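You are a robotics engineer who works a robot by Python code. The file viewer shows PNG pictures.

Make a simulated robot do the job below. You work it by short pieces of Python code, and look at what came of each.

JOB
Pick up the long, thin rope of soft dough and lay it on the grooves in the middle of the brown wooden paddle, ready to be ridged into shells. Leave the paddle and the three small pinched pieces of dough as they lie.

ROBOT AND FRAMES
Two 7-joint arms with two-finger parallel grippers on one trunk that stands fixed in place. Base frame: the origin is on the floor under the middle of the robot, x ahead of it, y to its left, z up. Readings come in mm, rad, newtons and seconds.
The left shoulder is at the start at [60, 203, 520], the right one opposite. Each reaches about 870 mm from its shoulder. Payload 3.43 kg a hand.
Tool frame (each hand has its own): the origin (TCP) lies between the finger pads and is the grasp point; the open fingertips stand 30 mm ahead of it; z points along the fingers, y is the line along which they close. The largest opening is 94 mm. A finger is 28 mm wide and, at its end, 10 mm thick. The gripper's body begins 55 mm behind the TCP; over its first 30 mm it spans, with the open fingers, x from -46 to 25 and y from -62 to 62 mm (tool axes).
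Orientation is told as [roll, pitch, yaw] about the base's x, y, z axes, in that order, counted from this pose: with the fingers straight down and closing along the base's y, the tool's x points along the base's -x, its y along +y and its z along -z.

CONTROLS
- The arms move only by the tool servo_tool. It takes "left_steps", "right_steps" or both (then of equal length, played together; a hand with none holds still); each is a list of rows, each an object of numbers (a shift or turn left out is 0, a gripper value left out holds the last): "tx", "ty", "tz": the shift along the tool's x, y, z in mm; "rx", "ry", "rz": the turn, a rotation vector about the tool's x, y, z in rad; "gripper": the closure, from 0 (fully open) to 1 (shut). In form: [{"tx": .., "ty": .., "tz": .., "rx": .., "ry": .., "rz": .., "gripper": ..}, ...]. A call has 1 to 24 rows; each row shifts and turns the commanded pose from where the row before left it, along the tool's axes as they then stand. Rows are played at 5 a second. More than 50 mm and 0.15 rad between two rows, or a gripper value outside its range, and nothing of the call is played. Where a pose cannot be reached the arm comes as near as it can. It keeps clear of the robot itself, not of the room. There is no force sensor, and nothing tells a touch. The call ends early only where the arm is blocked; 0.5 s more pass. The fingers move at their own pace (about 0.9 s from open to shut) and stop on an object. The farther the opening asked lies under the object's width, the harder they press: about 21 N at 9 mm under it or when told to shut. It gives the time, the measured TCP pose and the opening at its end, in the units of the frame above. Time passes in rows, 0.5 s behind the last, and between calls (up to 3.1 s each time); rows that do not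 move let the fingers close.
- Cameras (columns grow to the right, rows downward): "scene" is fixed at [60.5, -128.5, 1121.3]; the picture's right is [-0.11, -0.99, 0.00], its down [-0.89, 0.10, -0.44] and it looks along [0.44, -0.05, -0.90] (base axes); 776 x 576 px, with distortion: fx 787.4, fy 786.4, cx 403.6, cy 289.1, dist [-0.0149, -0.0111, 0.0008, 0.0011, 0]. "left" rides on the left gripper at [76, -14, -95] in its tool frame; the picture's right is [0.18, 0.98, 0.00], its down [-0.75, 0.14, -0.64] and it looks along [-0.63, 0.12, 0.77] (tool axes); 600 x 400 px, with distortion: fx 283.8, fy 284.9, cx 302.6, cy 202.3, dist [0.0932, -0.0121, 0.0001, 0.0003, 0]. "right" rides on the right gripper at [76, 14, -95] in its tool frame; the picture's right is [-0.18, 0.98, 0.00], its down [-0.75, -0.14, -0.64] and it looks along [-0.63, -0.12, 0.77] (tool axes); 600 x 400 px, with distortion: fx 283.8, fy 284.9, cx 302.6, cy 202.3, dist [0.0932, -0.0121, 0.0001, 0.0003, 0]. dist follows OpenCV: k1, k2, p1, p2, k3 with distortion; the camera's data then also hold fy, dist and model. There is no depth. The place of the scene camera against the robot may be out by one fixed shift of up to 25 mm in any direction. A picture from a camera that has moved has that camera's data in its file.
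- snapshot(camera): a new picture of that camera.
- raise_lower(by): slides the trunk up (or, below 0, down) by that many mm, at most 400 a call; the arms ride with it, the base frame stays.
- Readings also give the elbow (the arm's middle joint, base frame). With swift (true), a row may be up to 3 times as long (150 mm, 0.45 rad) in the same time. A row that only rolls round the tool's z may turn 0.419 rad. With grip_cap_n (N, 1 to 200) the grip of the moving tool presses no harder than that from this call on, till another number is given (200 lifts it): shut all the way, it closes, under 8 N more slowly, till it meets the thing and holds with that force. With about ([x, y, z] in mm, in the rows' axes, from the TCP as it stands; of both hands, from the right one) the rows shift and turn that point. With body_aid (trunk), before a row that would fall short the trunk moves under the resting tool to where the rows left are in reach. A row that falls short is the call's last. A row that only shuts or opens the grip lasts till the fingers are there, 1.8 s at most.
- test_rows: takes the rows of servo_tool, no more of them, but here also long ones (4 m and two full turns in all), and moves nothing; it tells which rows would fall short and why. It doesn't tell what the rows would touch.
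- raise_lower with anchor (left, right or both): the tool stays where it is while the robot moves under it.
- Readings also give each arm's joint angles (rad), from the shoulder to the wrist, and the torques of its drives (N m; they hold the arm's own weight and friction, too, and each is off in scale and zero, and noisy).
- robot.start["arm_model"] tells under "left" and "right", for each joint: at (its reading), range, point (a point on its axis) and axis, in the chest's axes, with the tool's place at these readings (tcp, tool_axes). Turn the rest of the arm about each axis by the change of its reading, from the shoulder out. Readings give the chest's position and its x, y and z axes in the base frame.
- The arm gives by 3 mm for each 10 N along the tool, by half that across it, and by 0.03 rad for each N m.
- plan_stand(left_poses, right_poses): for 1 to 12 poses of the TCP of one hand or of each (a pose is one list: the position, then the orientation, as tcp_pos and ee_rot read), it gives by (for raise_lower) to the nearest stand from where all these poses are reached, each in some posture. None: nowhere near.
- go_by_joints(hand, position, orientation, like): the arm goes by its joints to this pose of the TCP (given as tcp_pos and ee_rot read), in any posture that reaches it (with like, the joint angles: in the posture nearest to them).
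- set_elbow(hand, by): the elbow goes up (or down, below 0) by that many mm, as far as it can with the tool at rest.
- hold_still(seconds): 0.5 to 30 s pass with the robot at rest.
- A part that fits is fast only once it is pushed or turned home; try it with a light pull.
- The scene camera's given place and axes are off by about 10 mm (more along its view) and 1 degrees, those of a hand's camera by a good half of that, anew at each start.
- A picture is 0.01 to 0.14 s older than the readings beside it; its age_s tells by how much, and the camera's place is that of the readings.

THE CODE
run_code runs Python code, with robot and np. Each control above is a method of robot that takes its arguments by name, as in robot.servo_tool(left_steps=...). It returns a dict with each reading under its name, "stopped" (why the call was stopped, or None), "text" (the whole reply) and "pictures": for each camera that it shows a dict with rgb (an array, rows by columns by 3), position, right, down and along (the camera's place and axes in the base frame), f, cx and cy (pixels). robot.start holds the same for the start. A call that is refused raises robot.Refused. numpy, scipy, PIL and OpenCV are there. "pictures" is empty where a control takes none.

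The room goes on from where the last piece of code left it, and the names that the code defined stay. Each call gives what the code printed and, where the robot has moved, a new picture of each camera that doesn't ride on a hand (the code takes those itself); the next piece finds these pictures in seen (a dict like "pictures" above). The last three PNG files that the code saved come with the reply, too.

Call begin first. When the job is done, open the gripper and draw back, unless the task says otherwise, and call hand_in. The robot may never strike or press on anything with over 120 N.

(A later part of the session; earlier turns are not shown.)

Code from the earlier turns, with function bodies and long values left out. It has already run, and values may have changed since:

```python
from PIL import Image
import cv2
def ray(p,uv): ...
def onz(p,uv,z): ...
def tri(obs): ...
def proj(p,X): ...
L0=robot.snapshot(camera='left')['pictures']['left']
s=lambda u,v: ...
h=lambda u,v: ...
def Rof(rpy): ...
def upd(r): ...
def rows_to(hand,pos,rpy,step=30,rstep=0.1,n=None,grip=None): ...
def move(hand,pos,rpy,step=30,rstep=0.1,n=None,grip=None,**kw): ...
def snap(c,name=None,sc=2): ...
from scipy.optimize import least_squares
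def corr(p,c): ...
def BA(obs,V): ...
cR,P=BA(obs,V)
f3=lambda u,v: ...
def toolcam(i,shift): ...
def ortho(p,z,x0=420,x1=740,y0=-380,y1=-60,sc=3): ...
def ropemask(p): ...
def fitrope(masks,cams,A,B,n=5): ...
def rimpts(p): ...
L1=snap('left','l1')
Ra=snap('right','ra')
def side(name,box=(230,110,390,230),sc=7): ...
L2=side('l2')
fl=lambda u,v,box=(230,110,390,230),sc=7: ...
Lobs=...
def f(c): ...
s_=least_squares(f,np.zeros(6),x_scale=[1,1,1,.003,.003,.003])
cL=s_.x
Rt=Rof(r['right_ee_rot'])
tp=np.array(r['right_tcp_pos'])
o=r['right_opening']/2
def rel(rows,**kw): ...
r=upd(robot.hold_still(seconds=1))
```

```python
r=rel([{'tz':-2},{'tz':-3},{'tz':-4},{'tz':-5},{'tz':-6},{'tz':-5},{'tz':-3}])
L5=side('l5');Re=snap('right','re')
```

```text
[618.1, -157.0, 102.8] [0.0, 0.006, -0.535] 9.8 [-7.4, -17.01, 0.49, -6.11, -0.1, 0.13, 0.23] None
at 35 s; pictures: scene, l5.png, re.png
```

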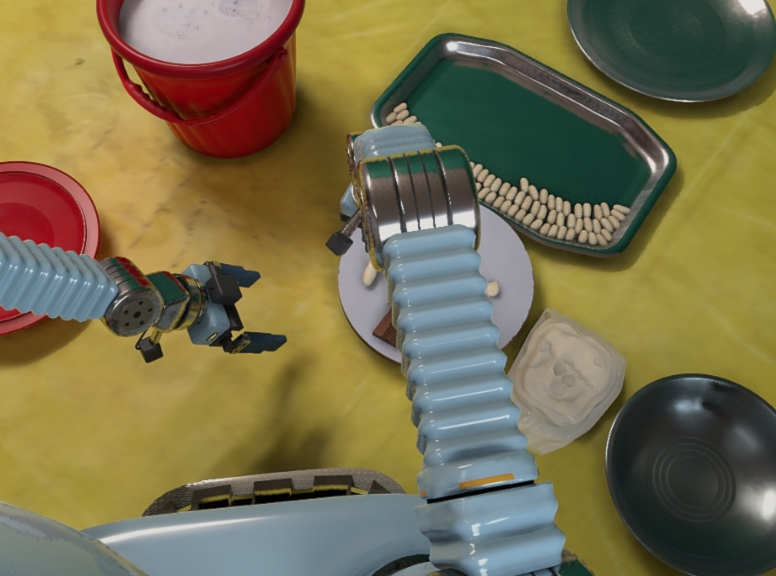

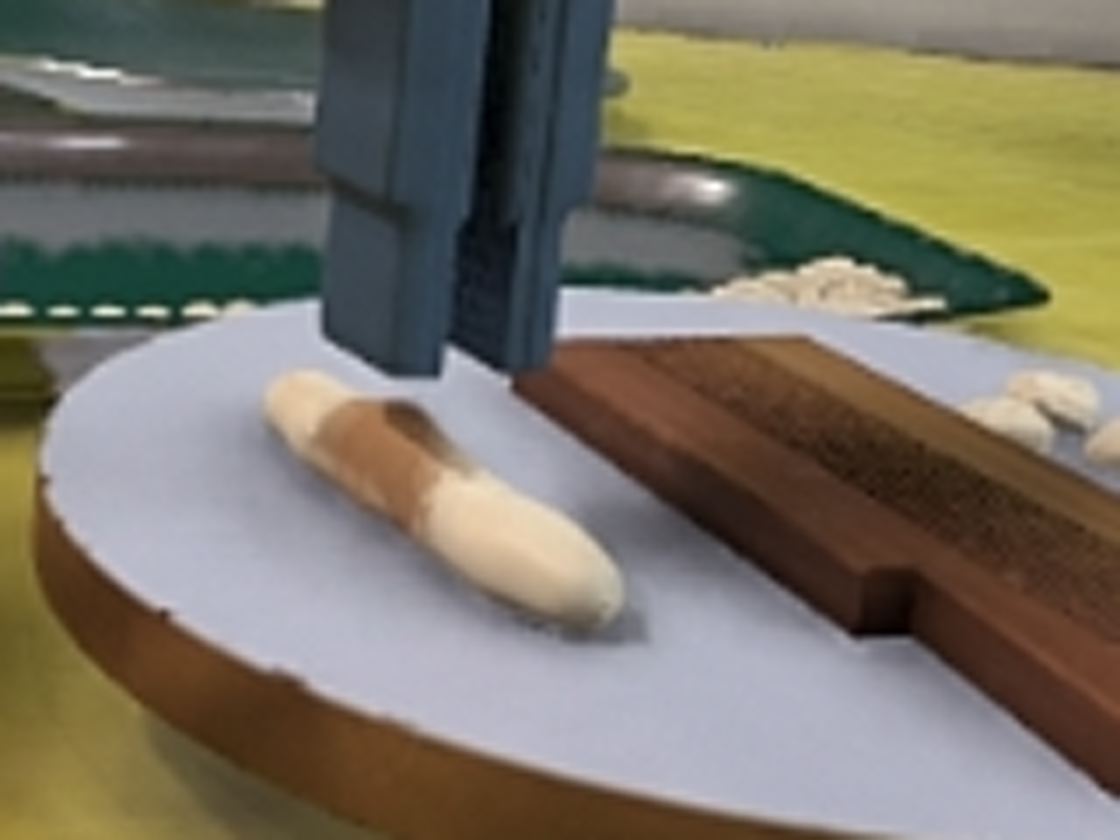

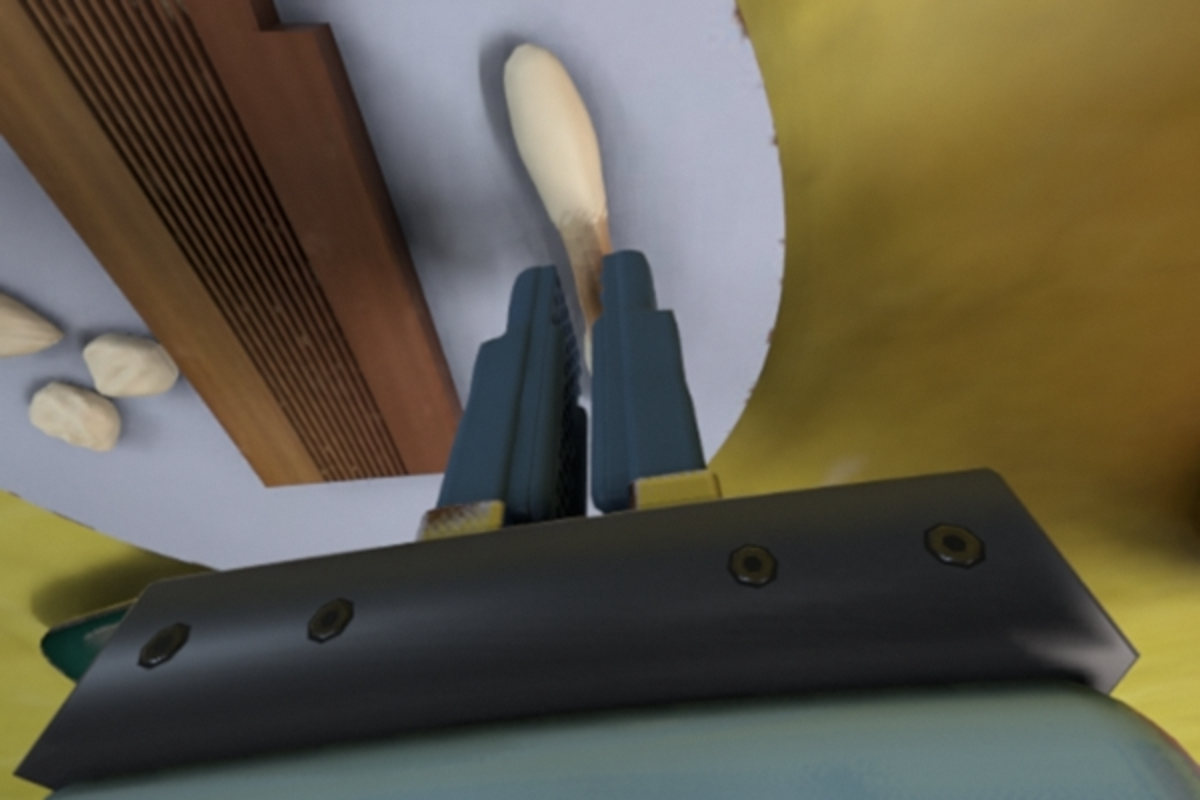

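```python
r=rel([{'gripper':0.4},{}],grip_cap_n=20)
L6=side('l6',box=(280,125,370,190),sc=12);Rf=snap('right')
Image.fromarray(cv2.resize(Rf['rgb'][0:230,200:400],None,fx=5,fy=5,interpolation=cv2.INTER_CUBIC)).save('rf.png')
print(r['text'])
```

```text
[617.9, -156.8, 103.0] [-0.002, 0.004, -0.535] 56.1 [-7.48, -17.55, 0.25, -6.32, -0.12, 0.14, 0.2] None
t: 36.4
left_tcp_pos: [505.5, 25.2, 139.4]
left_ee_rot: [0.0, -0.697, -1.252]
left_opening: 94.0
left_joint angles: [0.3, 1.257, 0.269, 1.81, -1.122, -0.106, -0.394]
left_joint torques: [-6.52, -15.82, 5.8, -0.87, -0.19, -0.8, 0.05]
left_elbow: [386.4, 312.1, 558.7]
right_tcp_pos: [617.9, -156.8, 103.0]
right_ee_rot: [-0.002, 0.004, -0.535]
right_opening: 56.1
right_joint angles: [-0.136, 1.443, -0.363, 1.108, 0.024, 0.634, 0.595]
right_joint torques: [-7.48, -17.55, 0.25, -6.32, -0.12, 0.14, 0.2]
right_elbow: [404.7, -172.9, 541.7]
right joints allow a turn about the tool's z of: [2.967, -4.189]
trunk travel left (down, up): [-75.0, 175.0]
chest position: [-0.2, 1.9, 521.1]
chest axes: [[1.0, 0.0, 0.0007], [0.0, 1.0, -0.0027], [-0.0007, 0.0027, 1.0]]
at 36 s; pictures: scene, l6.png, rf.png
```

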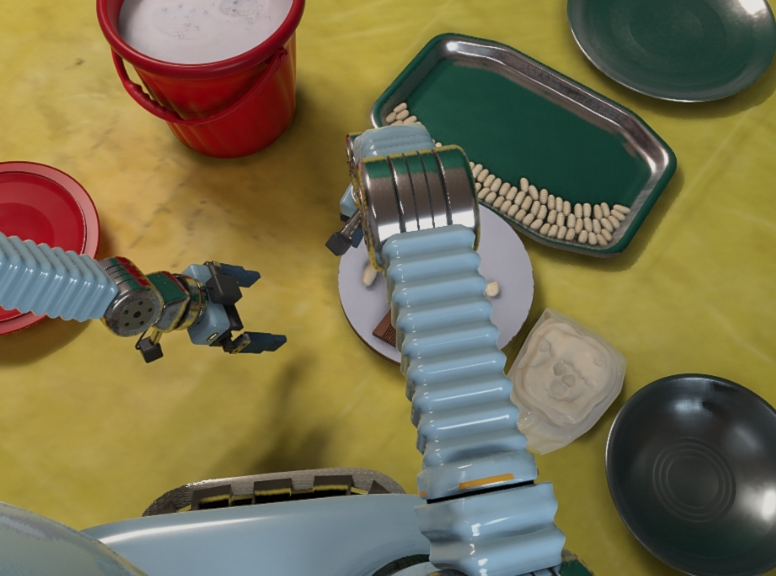

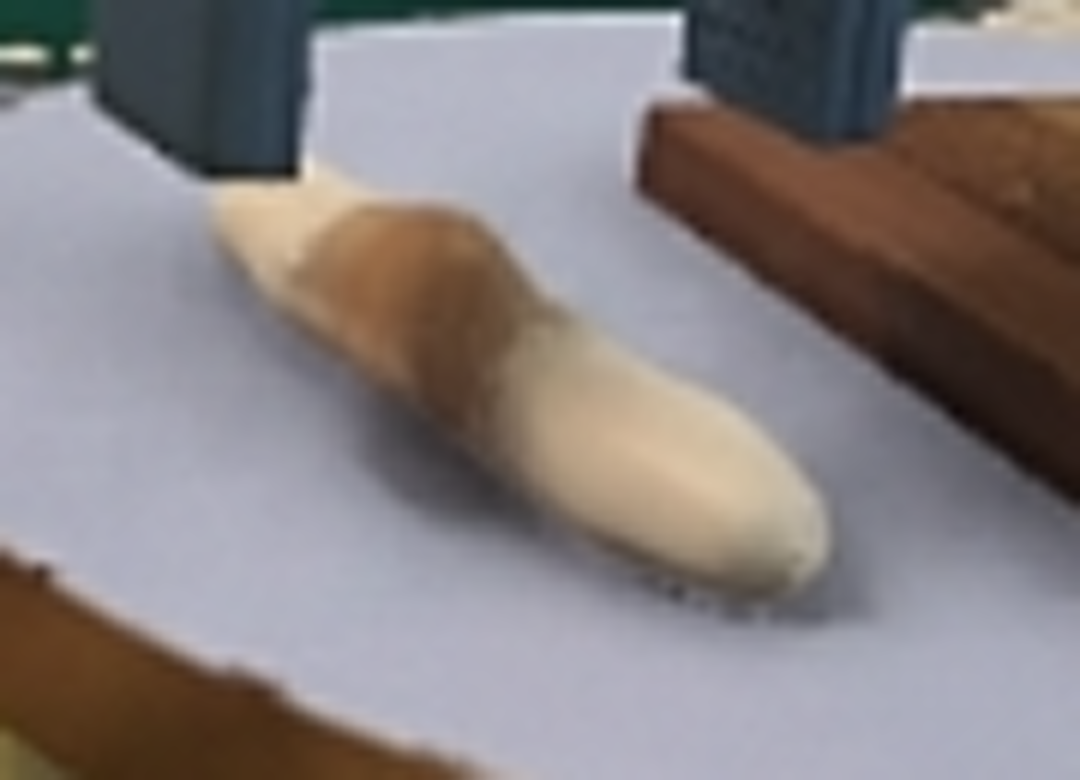

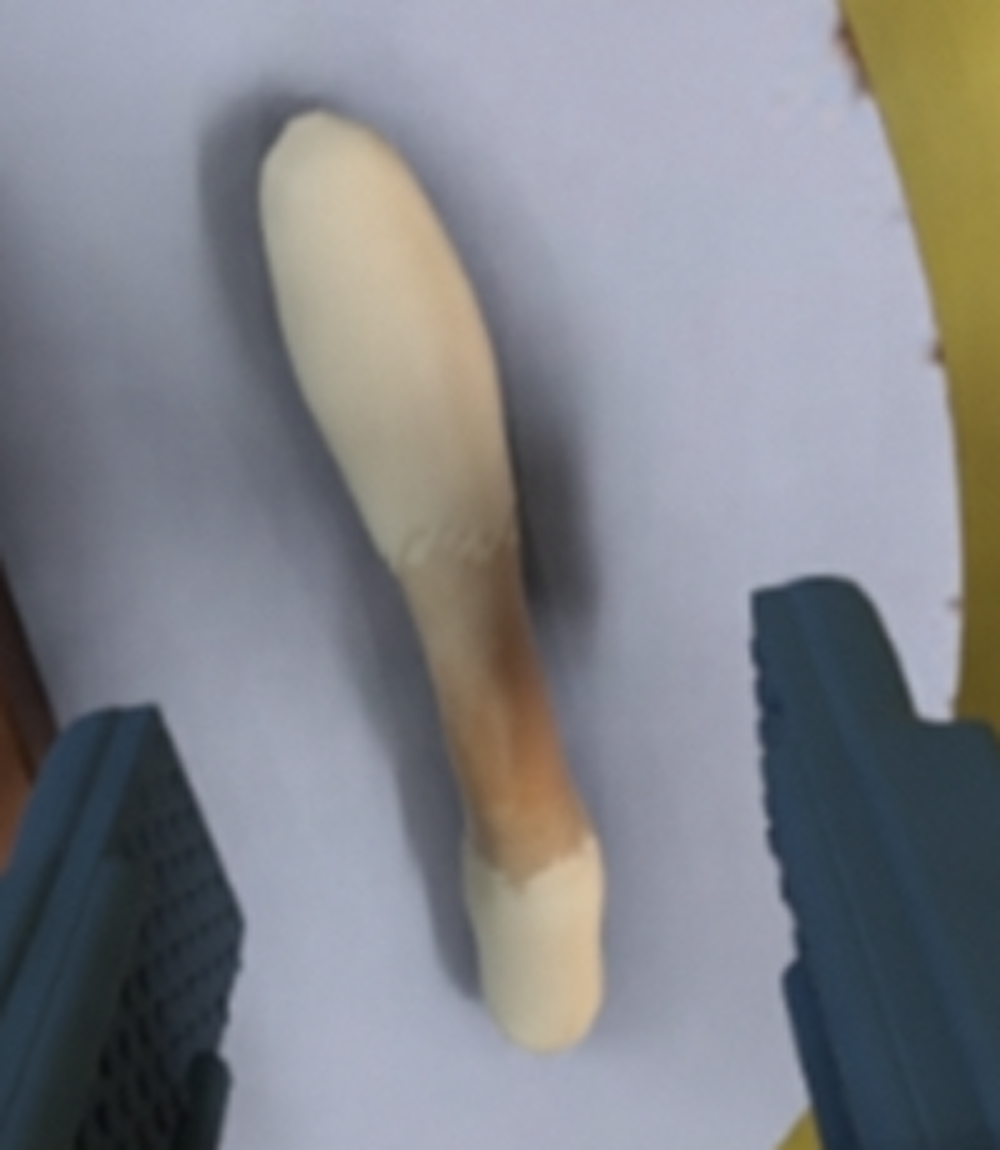

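```python
def crop(q,X,w=100,hh=130,sc=4):
    uv=proj(corr(q,cR),X)[0]
    M=np.array([[sc,0,w*sc-sc*uv[0]],[0,sc,hh*sc-sc*uv[1]]])
    return cv2.warpAffine(q['rgb'],M,(2*w*sc,2*hh*sc),flags=cv2.INTER_CUBIC)
W={}
move('right',[617,-176,105],[0,0,-0.536],grip=0.0);W['a']=snap('right')
move('right',[607,-150,115],[0,0,-1.6]);W['b']=snap('right')
move('right',[607,-175,115],[0,0,0.6]);W['c']=snap('right')
for k in W: Image.fromarray(crop(W[k],[617,-159,52],110,110)).save('w'+k+'.png')
```

```text
right [616.1, -178.4, 104.9] [-0.002, 0.004, -0.535] 93.9 None
right [608.4, -149.4, 114.1] [0.008, 0.0, -1.602] 93.9 None
right [605.7, -175.3, 115.3] [0.001, 0.002, 0.604] 93.9 None
at 45 s; pictures: scene, wa.png, wb.png, wc.png
```

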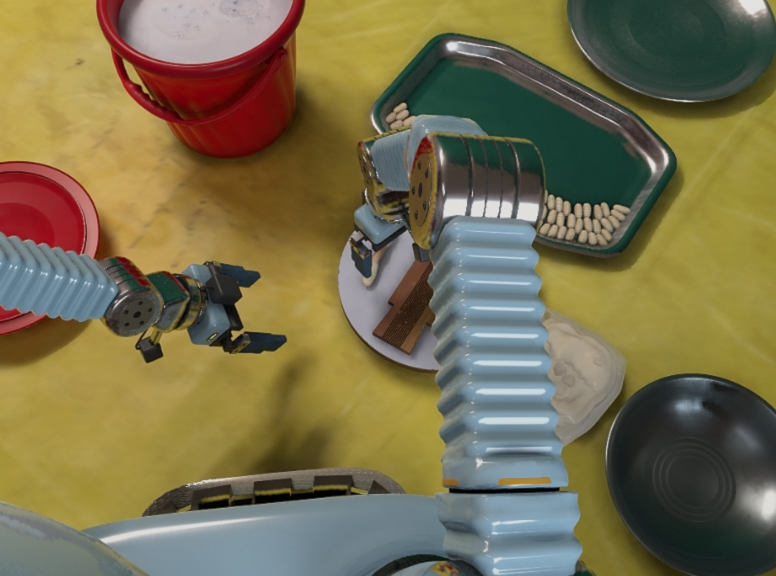

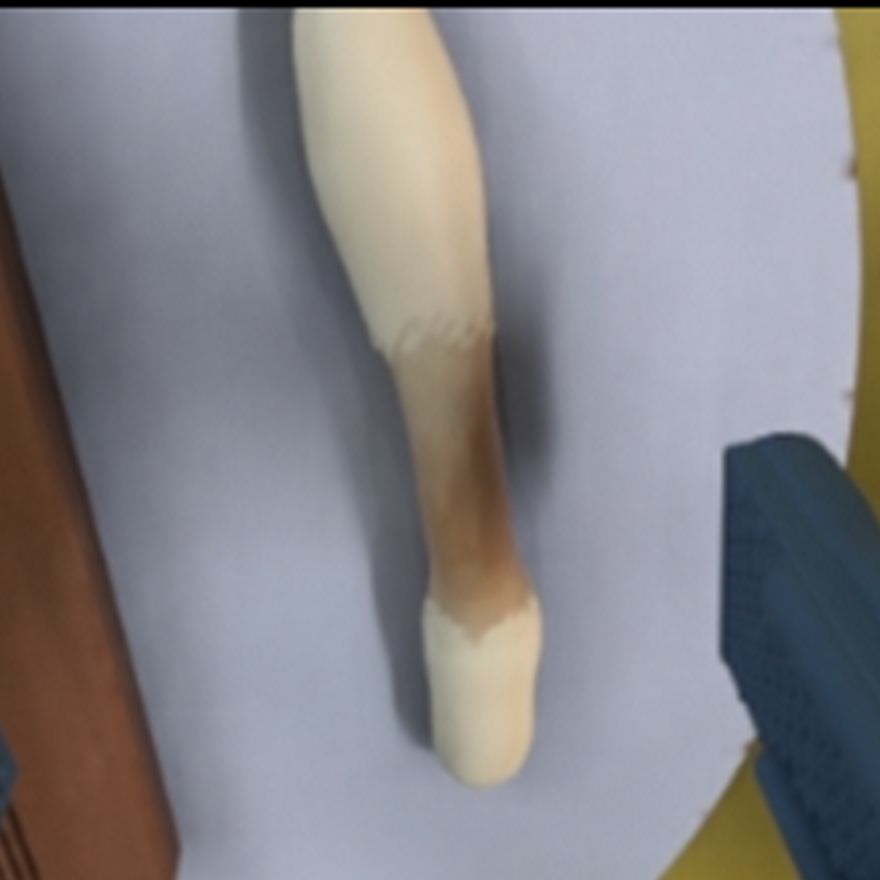

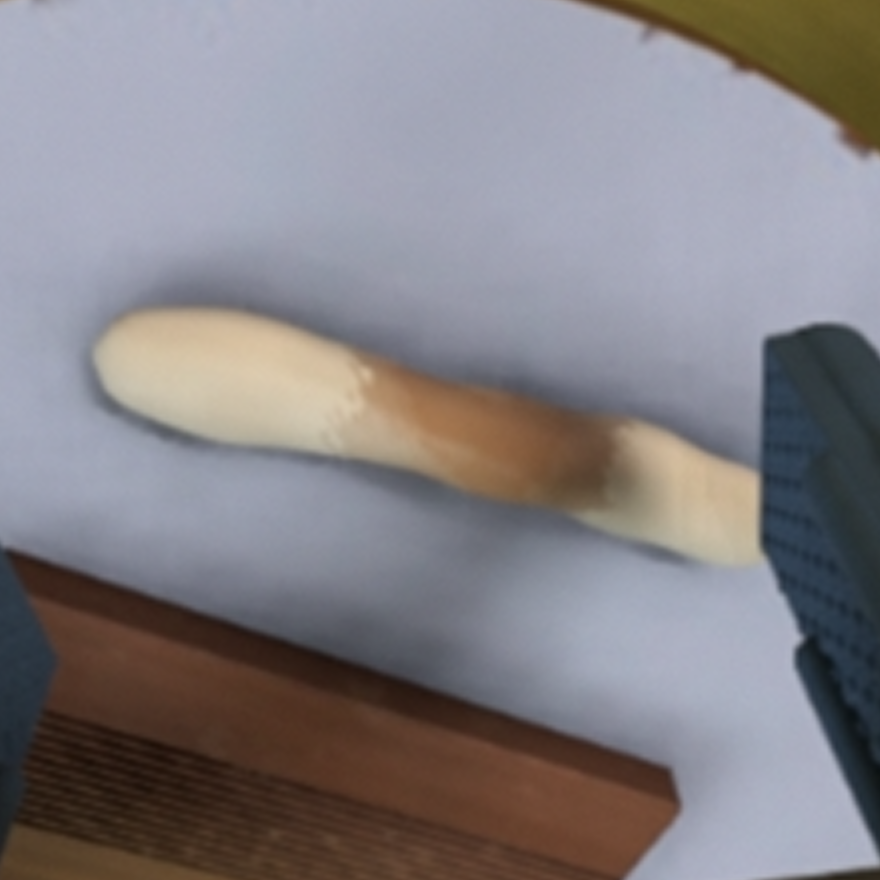

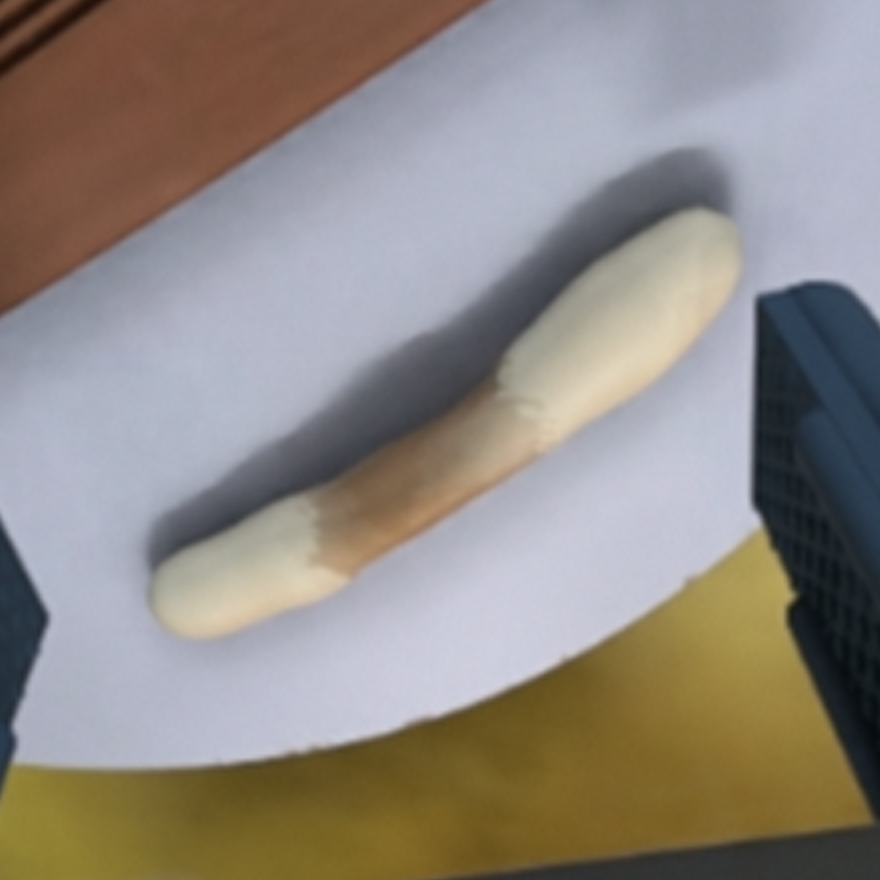

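```python
def ortho2(p,c,yaw,z,L=70,Wd=25,sc=8):
    a=np.array([np.cos(yaw),np.sin(yaw),0]);b=np.array([-np.sin(yaw),np.cos(yaw),0])
    S,T=np.meshgrid(np.arange(-L,L,1/sc),np.arange(Wd,-Wd,-1/sc))
    X=np.r_[c,z]+S.reshape(-1,1)*a+T.reshape(-1,1)*b
    uv=proj(p,X).reshape(S.shape+(2,)).astype(np.float32)
    im=cv2.remap(p['rgb'],uv[...,0],uv[...,1],cv2.INTER_CUBIC)
    for s_ in range(-L,L,10):
        for t in range(-(Wd//5)*5,Wd,5):
            cv2.circle(im,(int((s_+L)*sc),int((Wd-t)*sc)),3 if (s_==0 or t==0) else 1,(255,0,0),-1)
    return im
c0=[617.8,-159.0]
Image.fromarray(np.vstack([ortho2(corr(q,cR),c0,-0.536,51,Wd=20) for q in [Ra,W['a'],W['b'],W['c']]])).save('o.png')
```

```text
at 45 s; pictures: o.png
```

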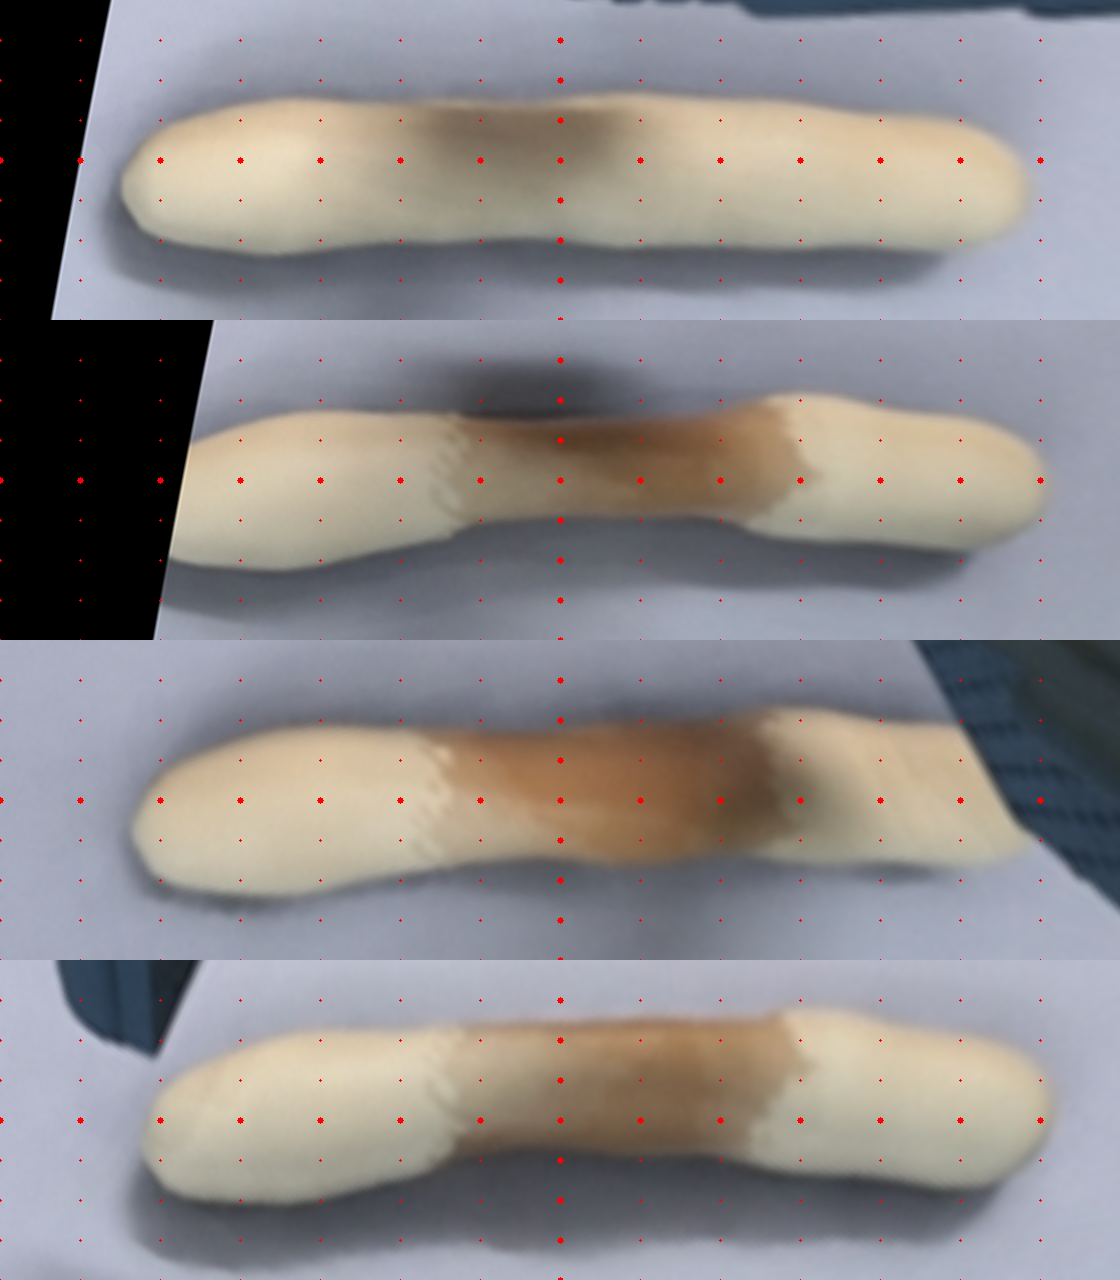

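```python
yaw=-0.525
a=np.array([np.cos(-0.536),np.sin(-0.536)]);b=np.array([-a[1],a[0]])
g=np.array(c0)+3*a+1.5*b;print(g)
move('right',[*g,110],[0,0,yaw],grip=0.68)
move('right',[*g,84],[0,0,yaw],step=8)
move('right',[*g,77],[0,0,yaw],step=3)
move('right',[*g,74],[0,0,yaw],step=2)
L7=side('l7');Rg=snap('right');Image.fromarray(crop(Rg,[617,-159,52],100,125)).save('rg.png')
```

```text
[ 621.14532665 -159.24246562]
right [619.6, -158.6, 110.9] [0.001, -0.003, -0.524] 30.0 None
right [623.6, -160.4, 83.0] [-0.001, 0.004, -0.53] 30.0 None
right [620.7, -158.9, 76.8] [-0.001, 0.002, -0.52] 30.0 None
right [620.0, -158.2, 75.3] [0.005, -0.009, -0.522] 30.0 None
at 51 s; pictures: scene, l7.png, rg.png
```

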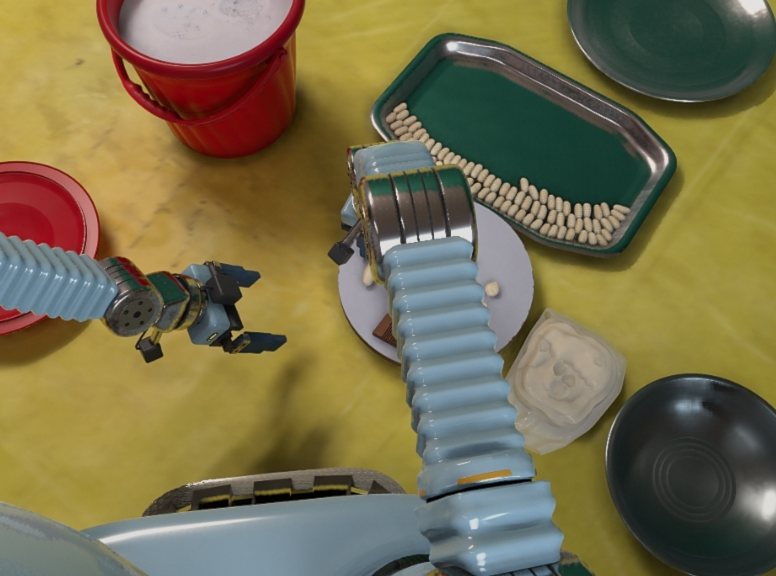

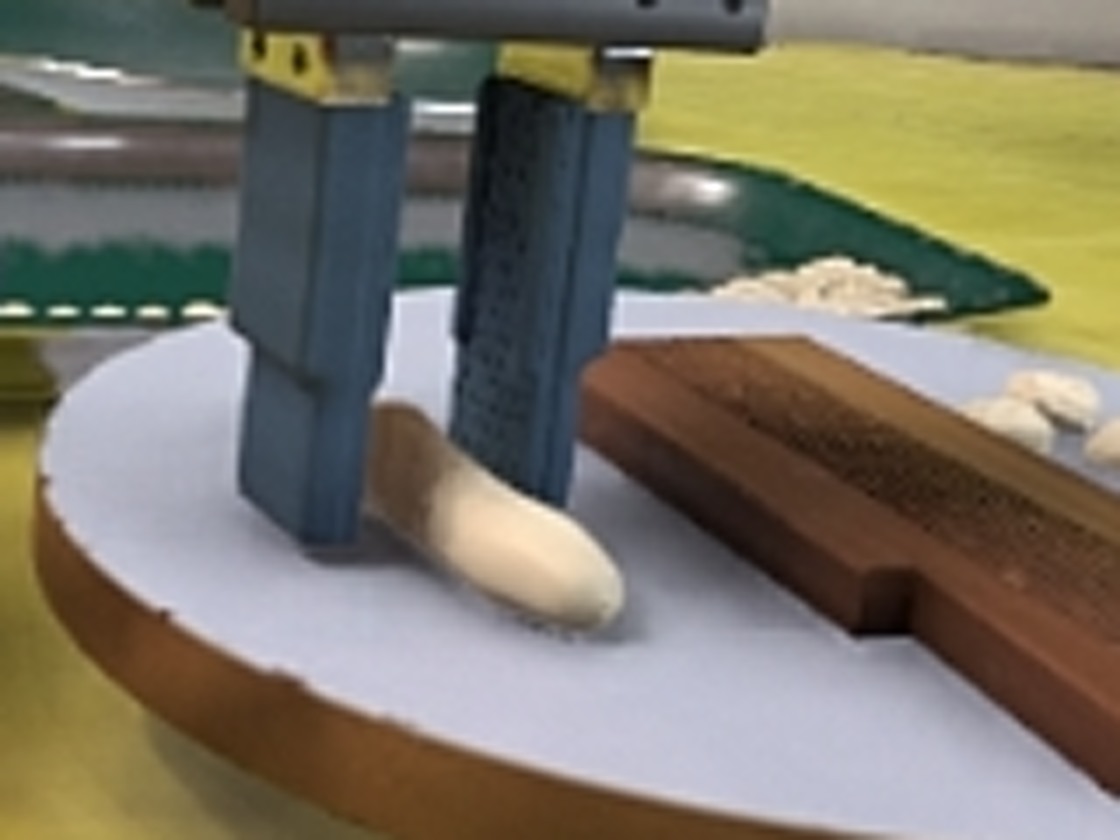

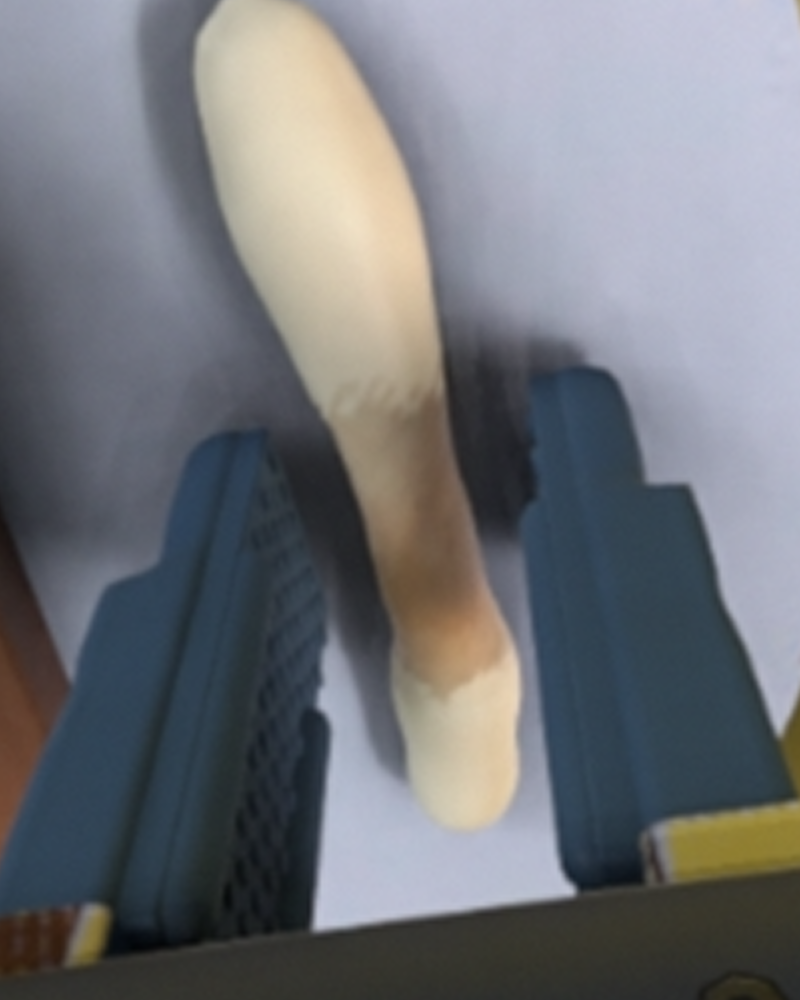

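```python
def sidet(box=(270,125,360,195),sc=7):
    q=snap('left');x0,y0,x1,y1=box
    return cv2.resize(q['rgb'][y0:y1,x0:x1][::-1,::-1],None,fx=sc,fy=sc,interpolation=cv2.INTER_CUBIC)
def wrt():
    q=snap('right');return cv2.resize(q['rgb'][10:255,200:380],(630,857),interpolation=cv2.INTER_CUBIC)
T=[]
r=rel([{'tz':1.3,'tx':-0.7,'gripper':0.8},{}],grip_cap_n=1.5)
r=rel([{'gripper':0.92},{}],grip_cap_n=1.5)
T.append(np.vstack([sidet(),wrt()]))
r=rel([{'tz':-1},{'tz':-1.5},{'tz':-1.5}])
T.append(np.vstack([sidet(),wrt()]))
r=rel([{'tz':-1.5},{'tz':-1.5},{'tz':-1.5}])
T.append(np.vstack([sidet(),wrt()]))
Image.fromarray(np.hstack(T)).save('t.png')
```

```text
[622.7, -159.4, 73.1] [0.006, -0.006, -0.528] 17.2 [-7.22, -17.26, 0.84, -6.01, -0.15, 0.1, 0.13] None
[622.7, -159.4, 73.5] [0.002, -0.002, -0.527] 10.9 [-7.78, -17.82, 0.72, -5.85, -0.08, 0.12, 0.23] None
[621.9, -159.3, 76.4] [0.002, -0.002, -0.527] 10.9 [-7.99, -17.98, 0.57, -5.62, -0.11, 0.19, 0.24] None
[621.5, -157.4, 81.9] [0.002, -0.002, -0.527] 10.9 [-7.49, -17.74, 0.55, -5.91, -0.13, 0.19, 0.23] None
at 55 s; pictures: scene, t.png
```

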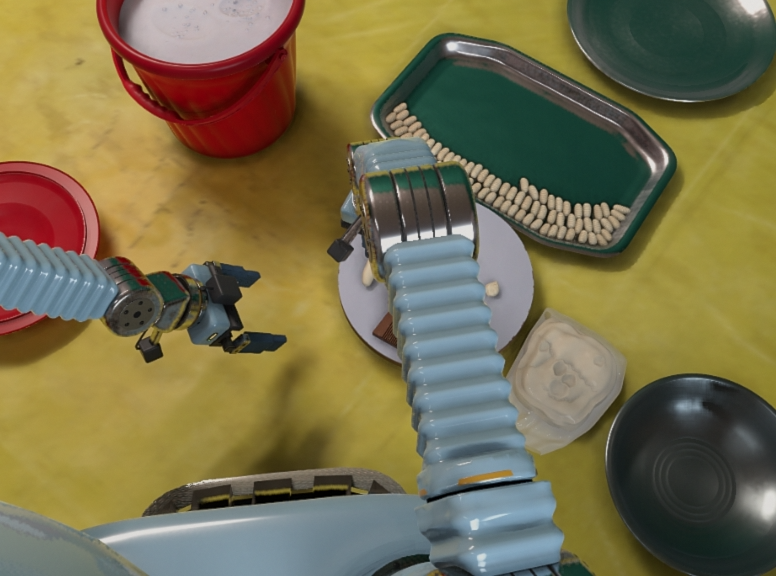

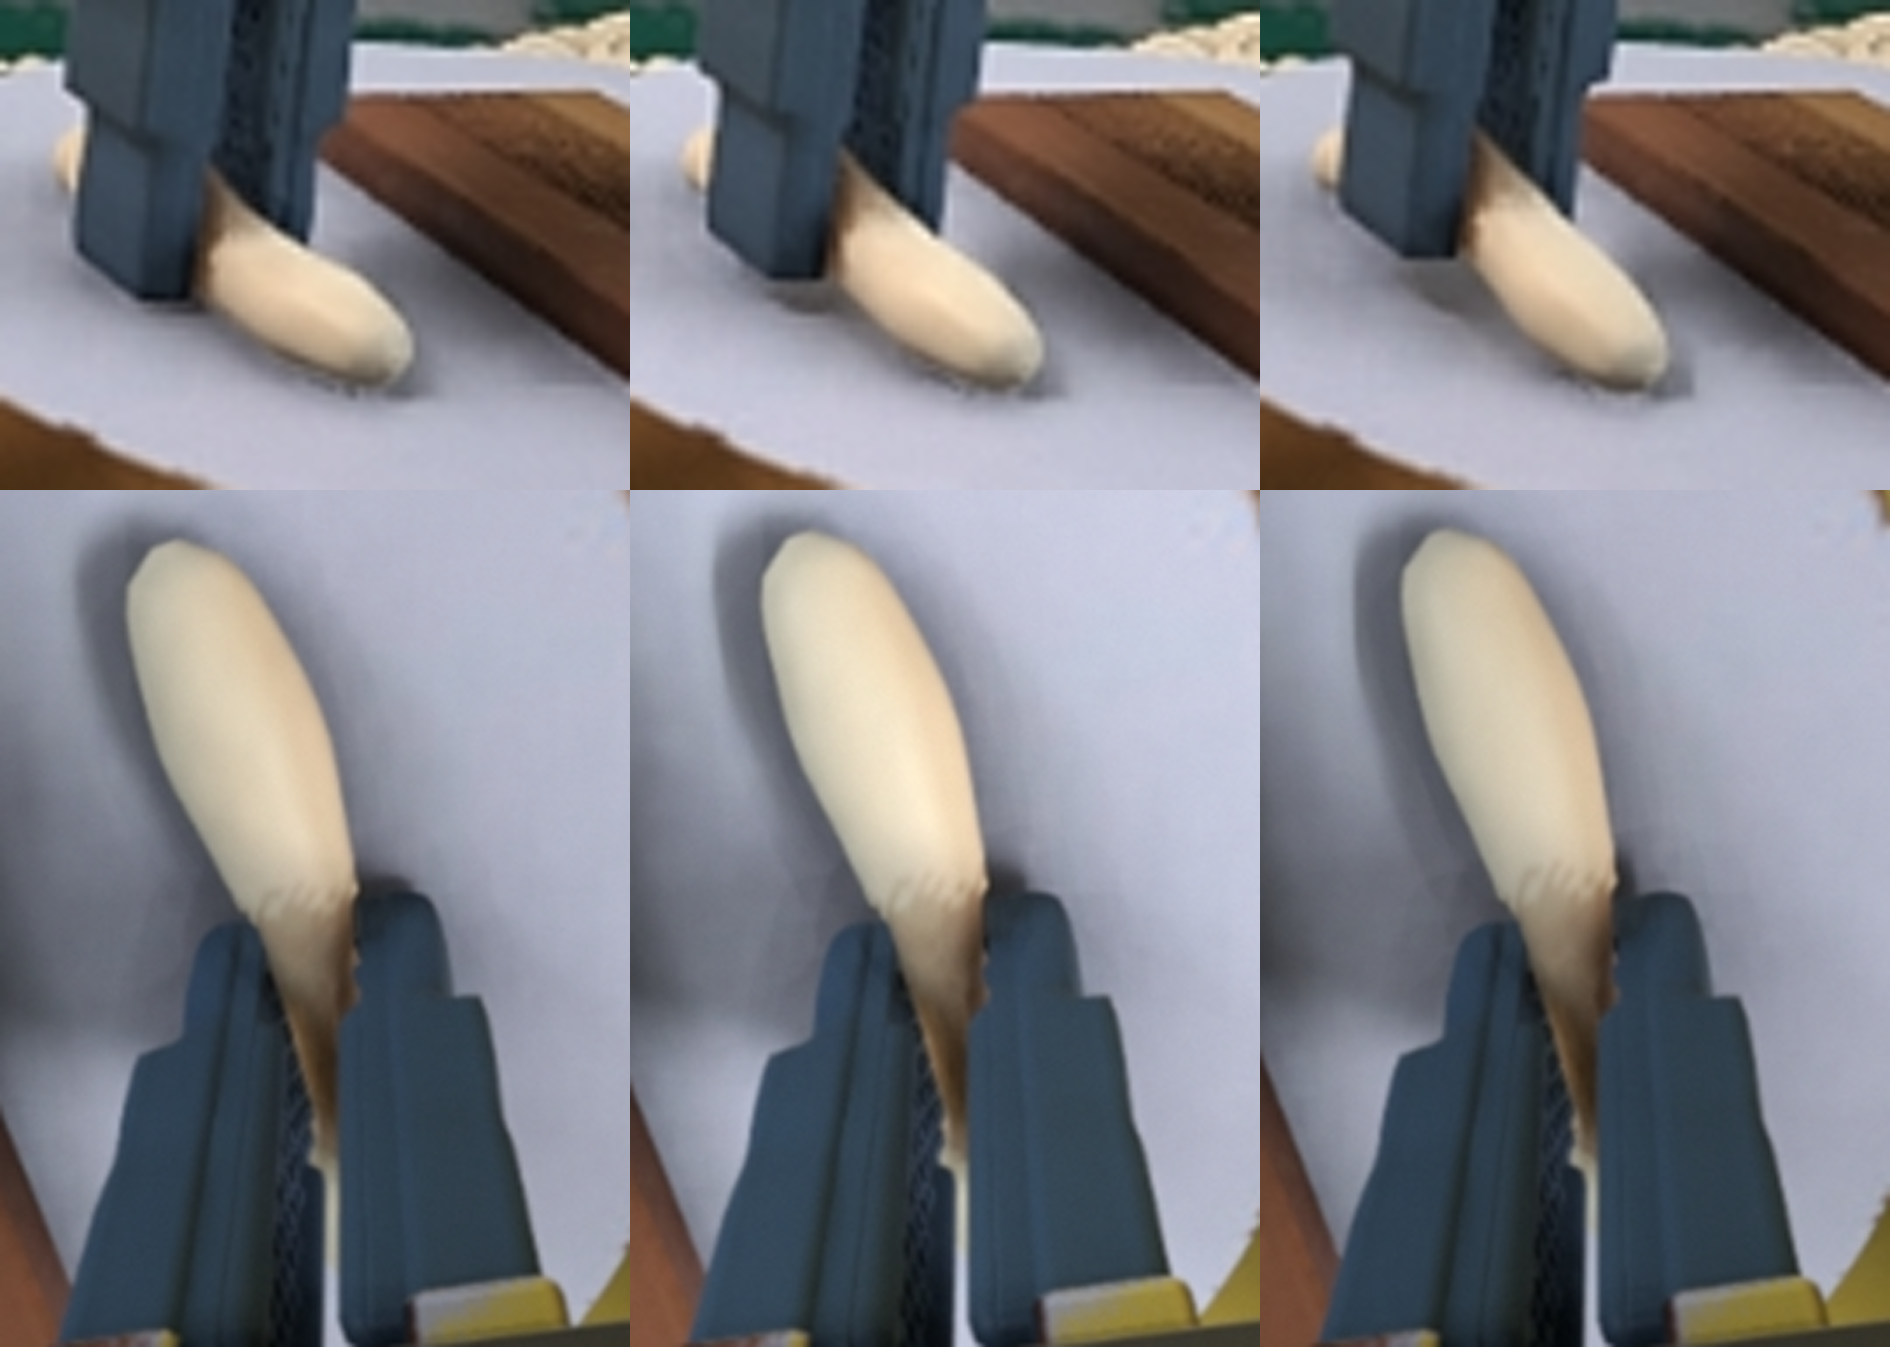

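```python
T=[]
for i in range(3):
    r=rel([{'tz':-2},{'tz':-2},{'tz':-2}])
    T.append(np.vstack([sidet(box=(270,135,360,205)),wrt()]))
    if r['right_opening']<9.3:break
Image.fromarray(np.hstack(T)).save('t.png')
```

```text
[621.9, -158.1, 87.3] [0.002, -0.005, -0.525] 8.5 [-7.33, -17.31, 0.65, -6.09, -0.13, 0.11, 0.21] None
at 57 s; pictures: scene, t.png
```

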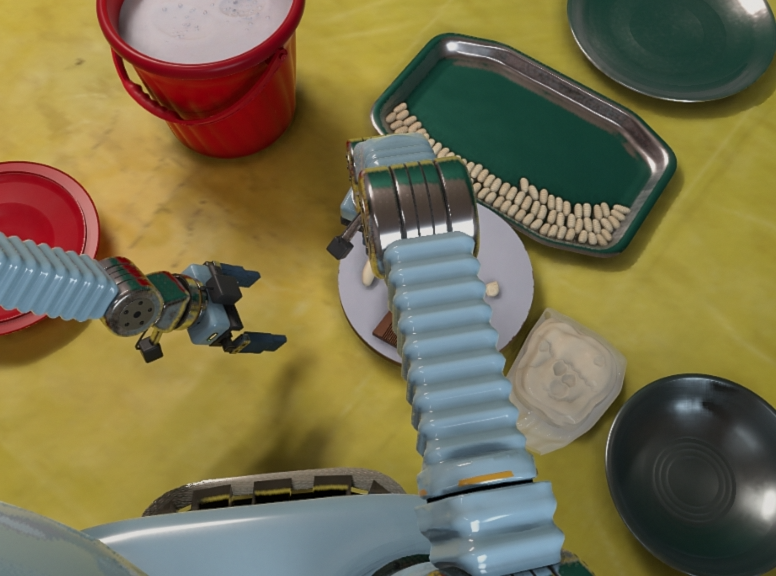

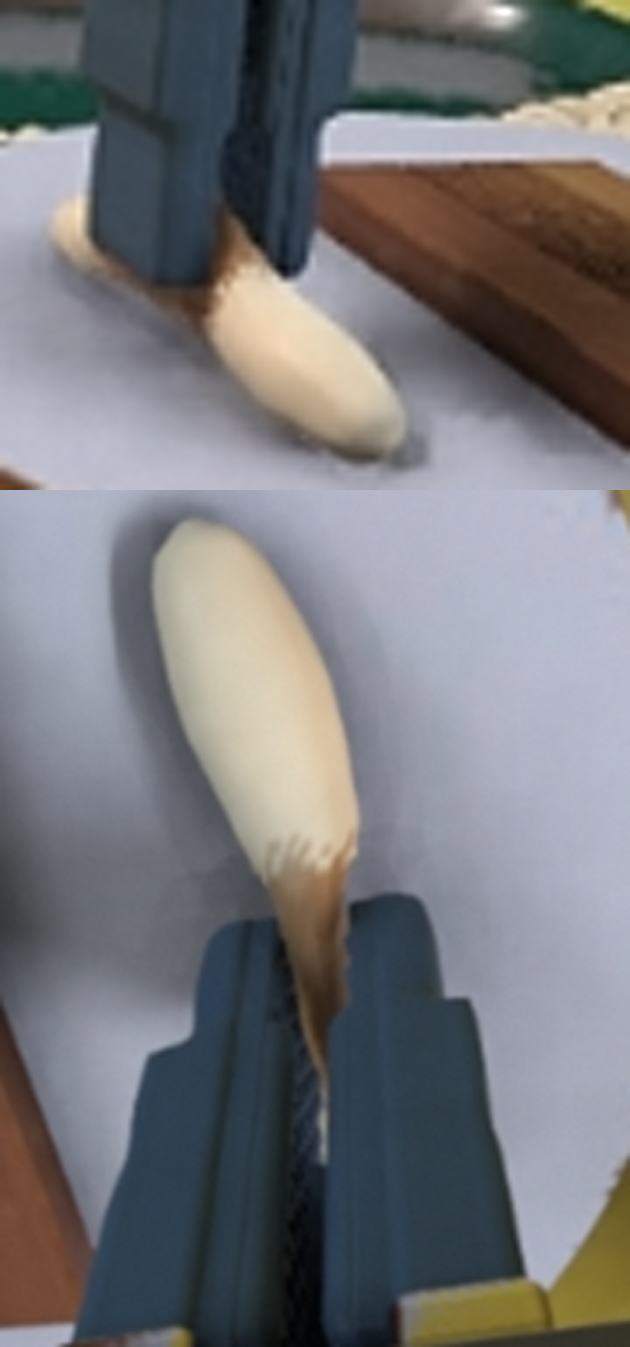

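```python
r=rel([{'tz':3},{'tz':3,'gripper':0.6},{},{}],grip_cap_n=10)
T=[np.vstack([sidet(box=(270,125,360,195)),wrt()])]
move('right',[617,-176,110],[0,0,-0.536],grip=0.0,step=12);W['a2']=snap('right')
side('l8',box=(280,125,370,190),sc=12)
move('right',[607,-150,115],[0,0,-1.7]);W['b2']=snap('right')
move('right',[607,-175,115],[0,0,0.6]);W['c2']=snap('right')
Image.fromarray(np.vstack([ortho2(corr(q,cR),c0,-0.536,51,Wd=20) for q in [W['a'],W['a2'],W['b2'],W['c2']]])).save('o.png')
Image.fromarray(np.hstack(T)).save('t.png')
```

```text
[621.7, -157.8, 80.1] [0.001, -0.005, -0.525] 37.2 [-7.67, -18.18, 0.55, -5.72, -0.11, 0.06, 0.25] None
right [617.0, -177.5, 111.4] [0.005, 0.002, -0.536] 94.0 None
right [607.0, -149.7, 114.7] [0.004, -0.004, -1.7] 94.0 None
right [606.8, -174.8, 114.5] [0.001, 0.002, 0.601] 94.0 None
at 66 s; pictures: scene, l8.png, o.png, t.png
```

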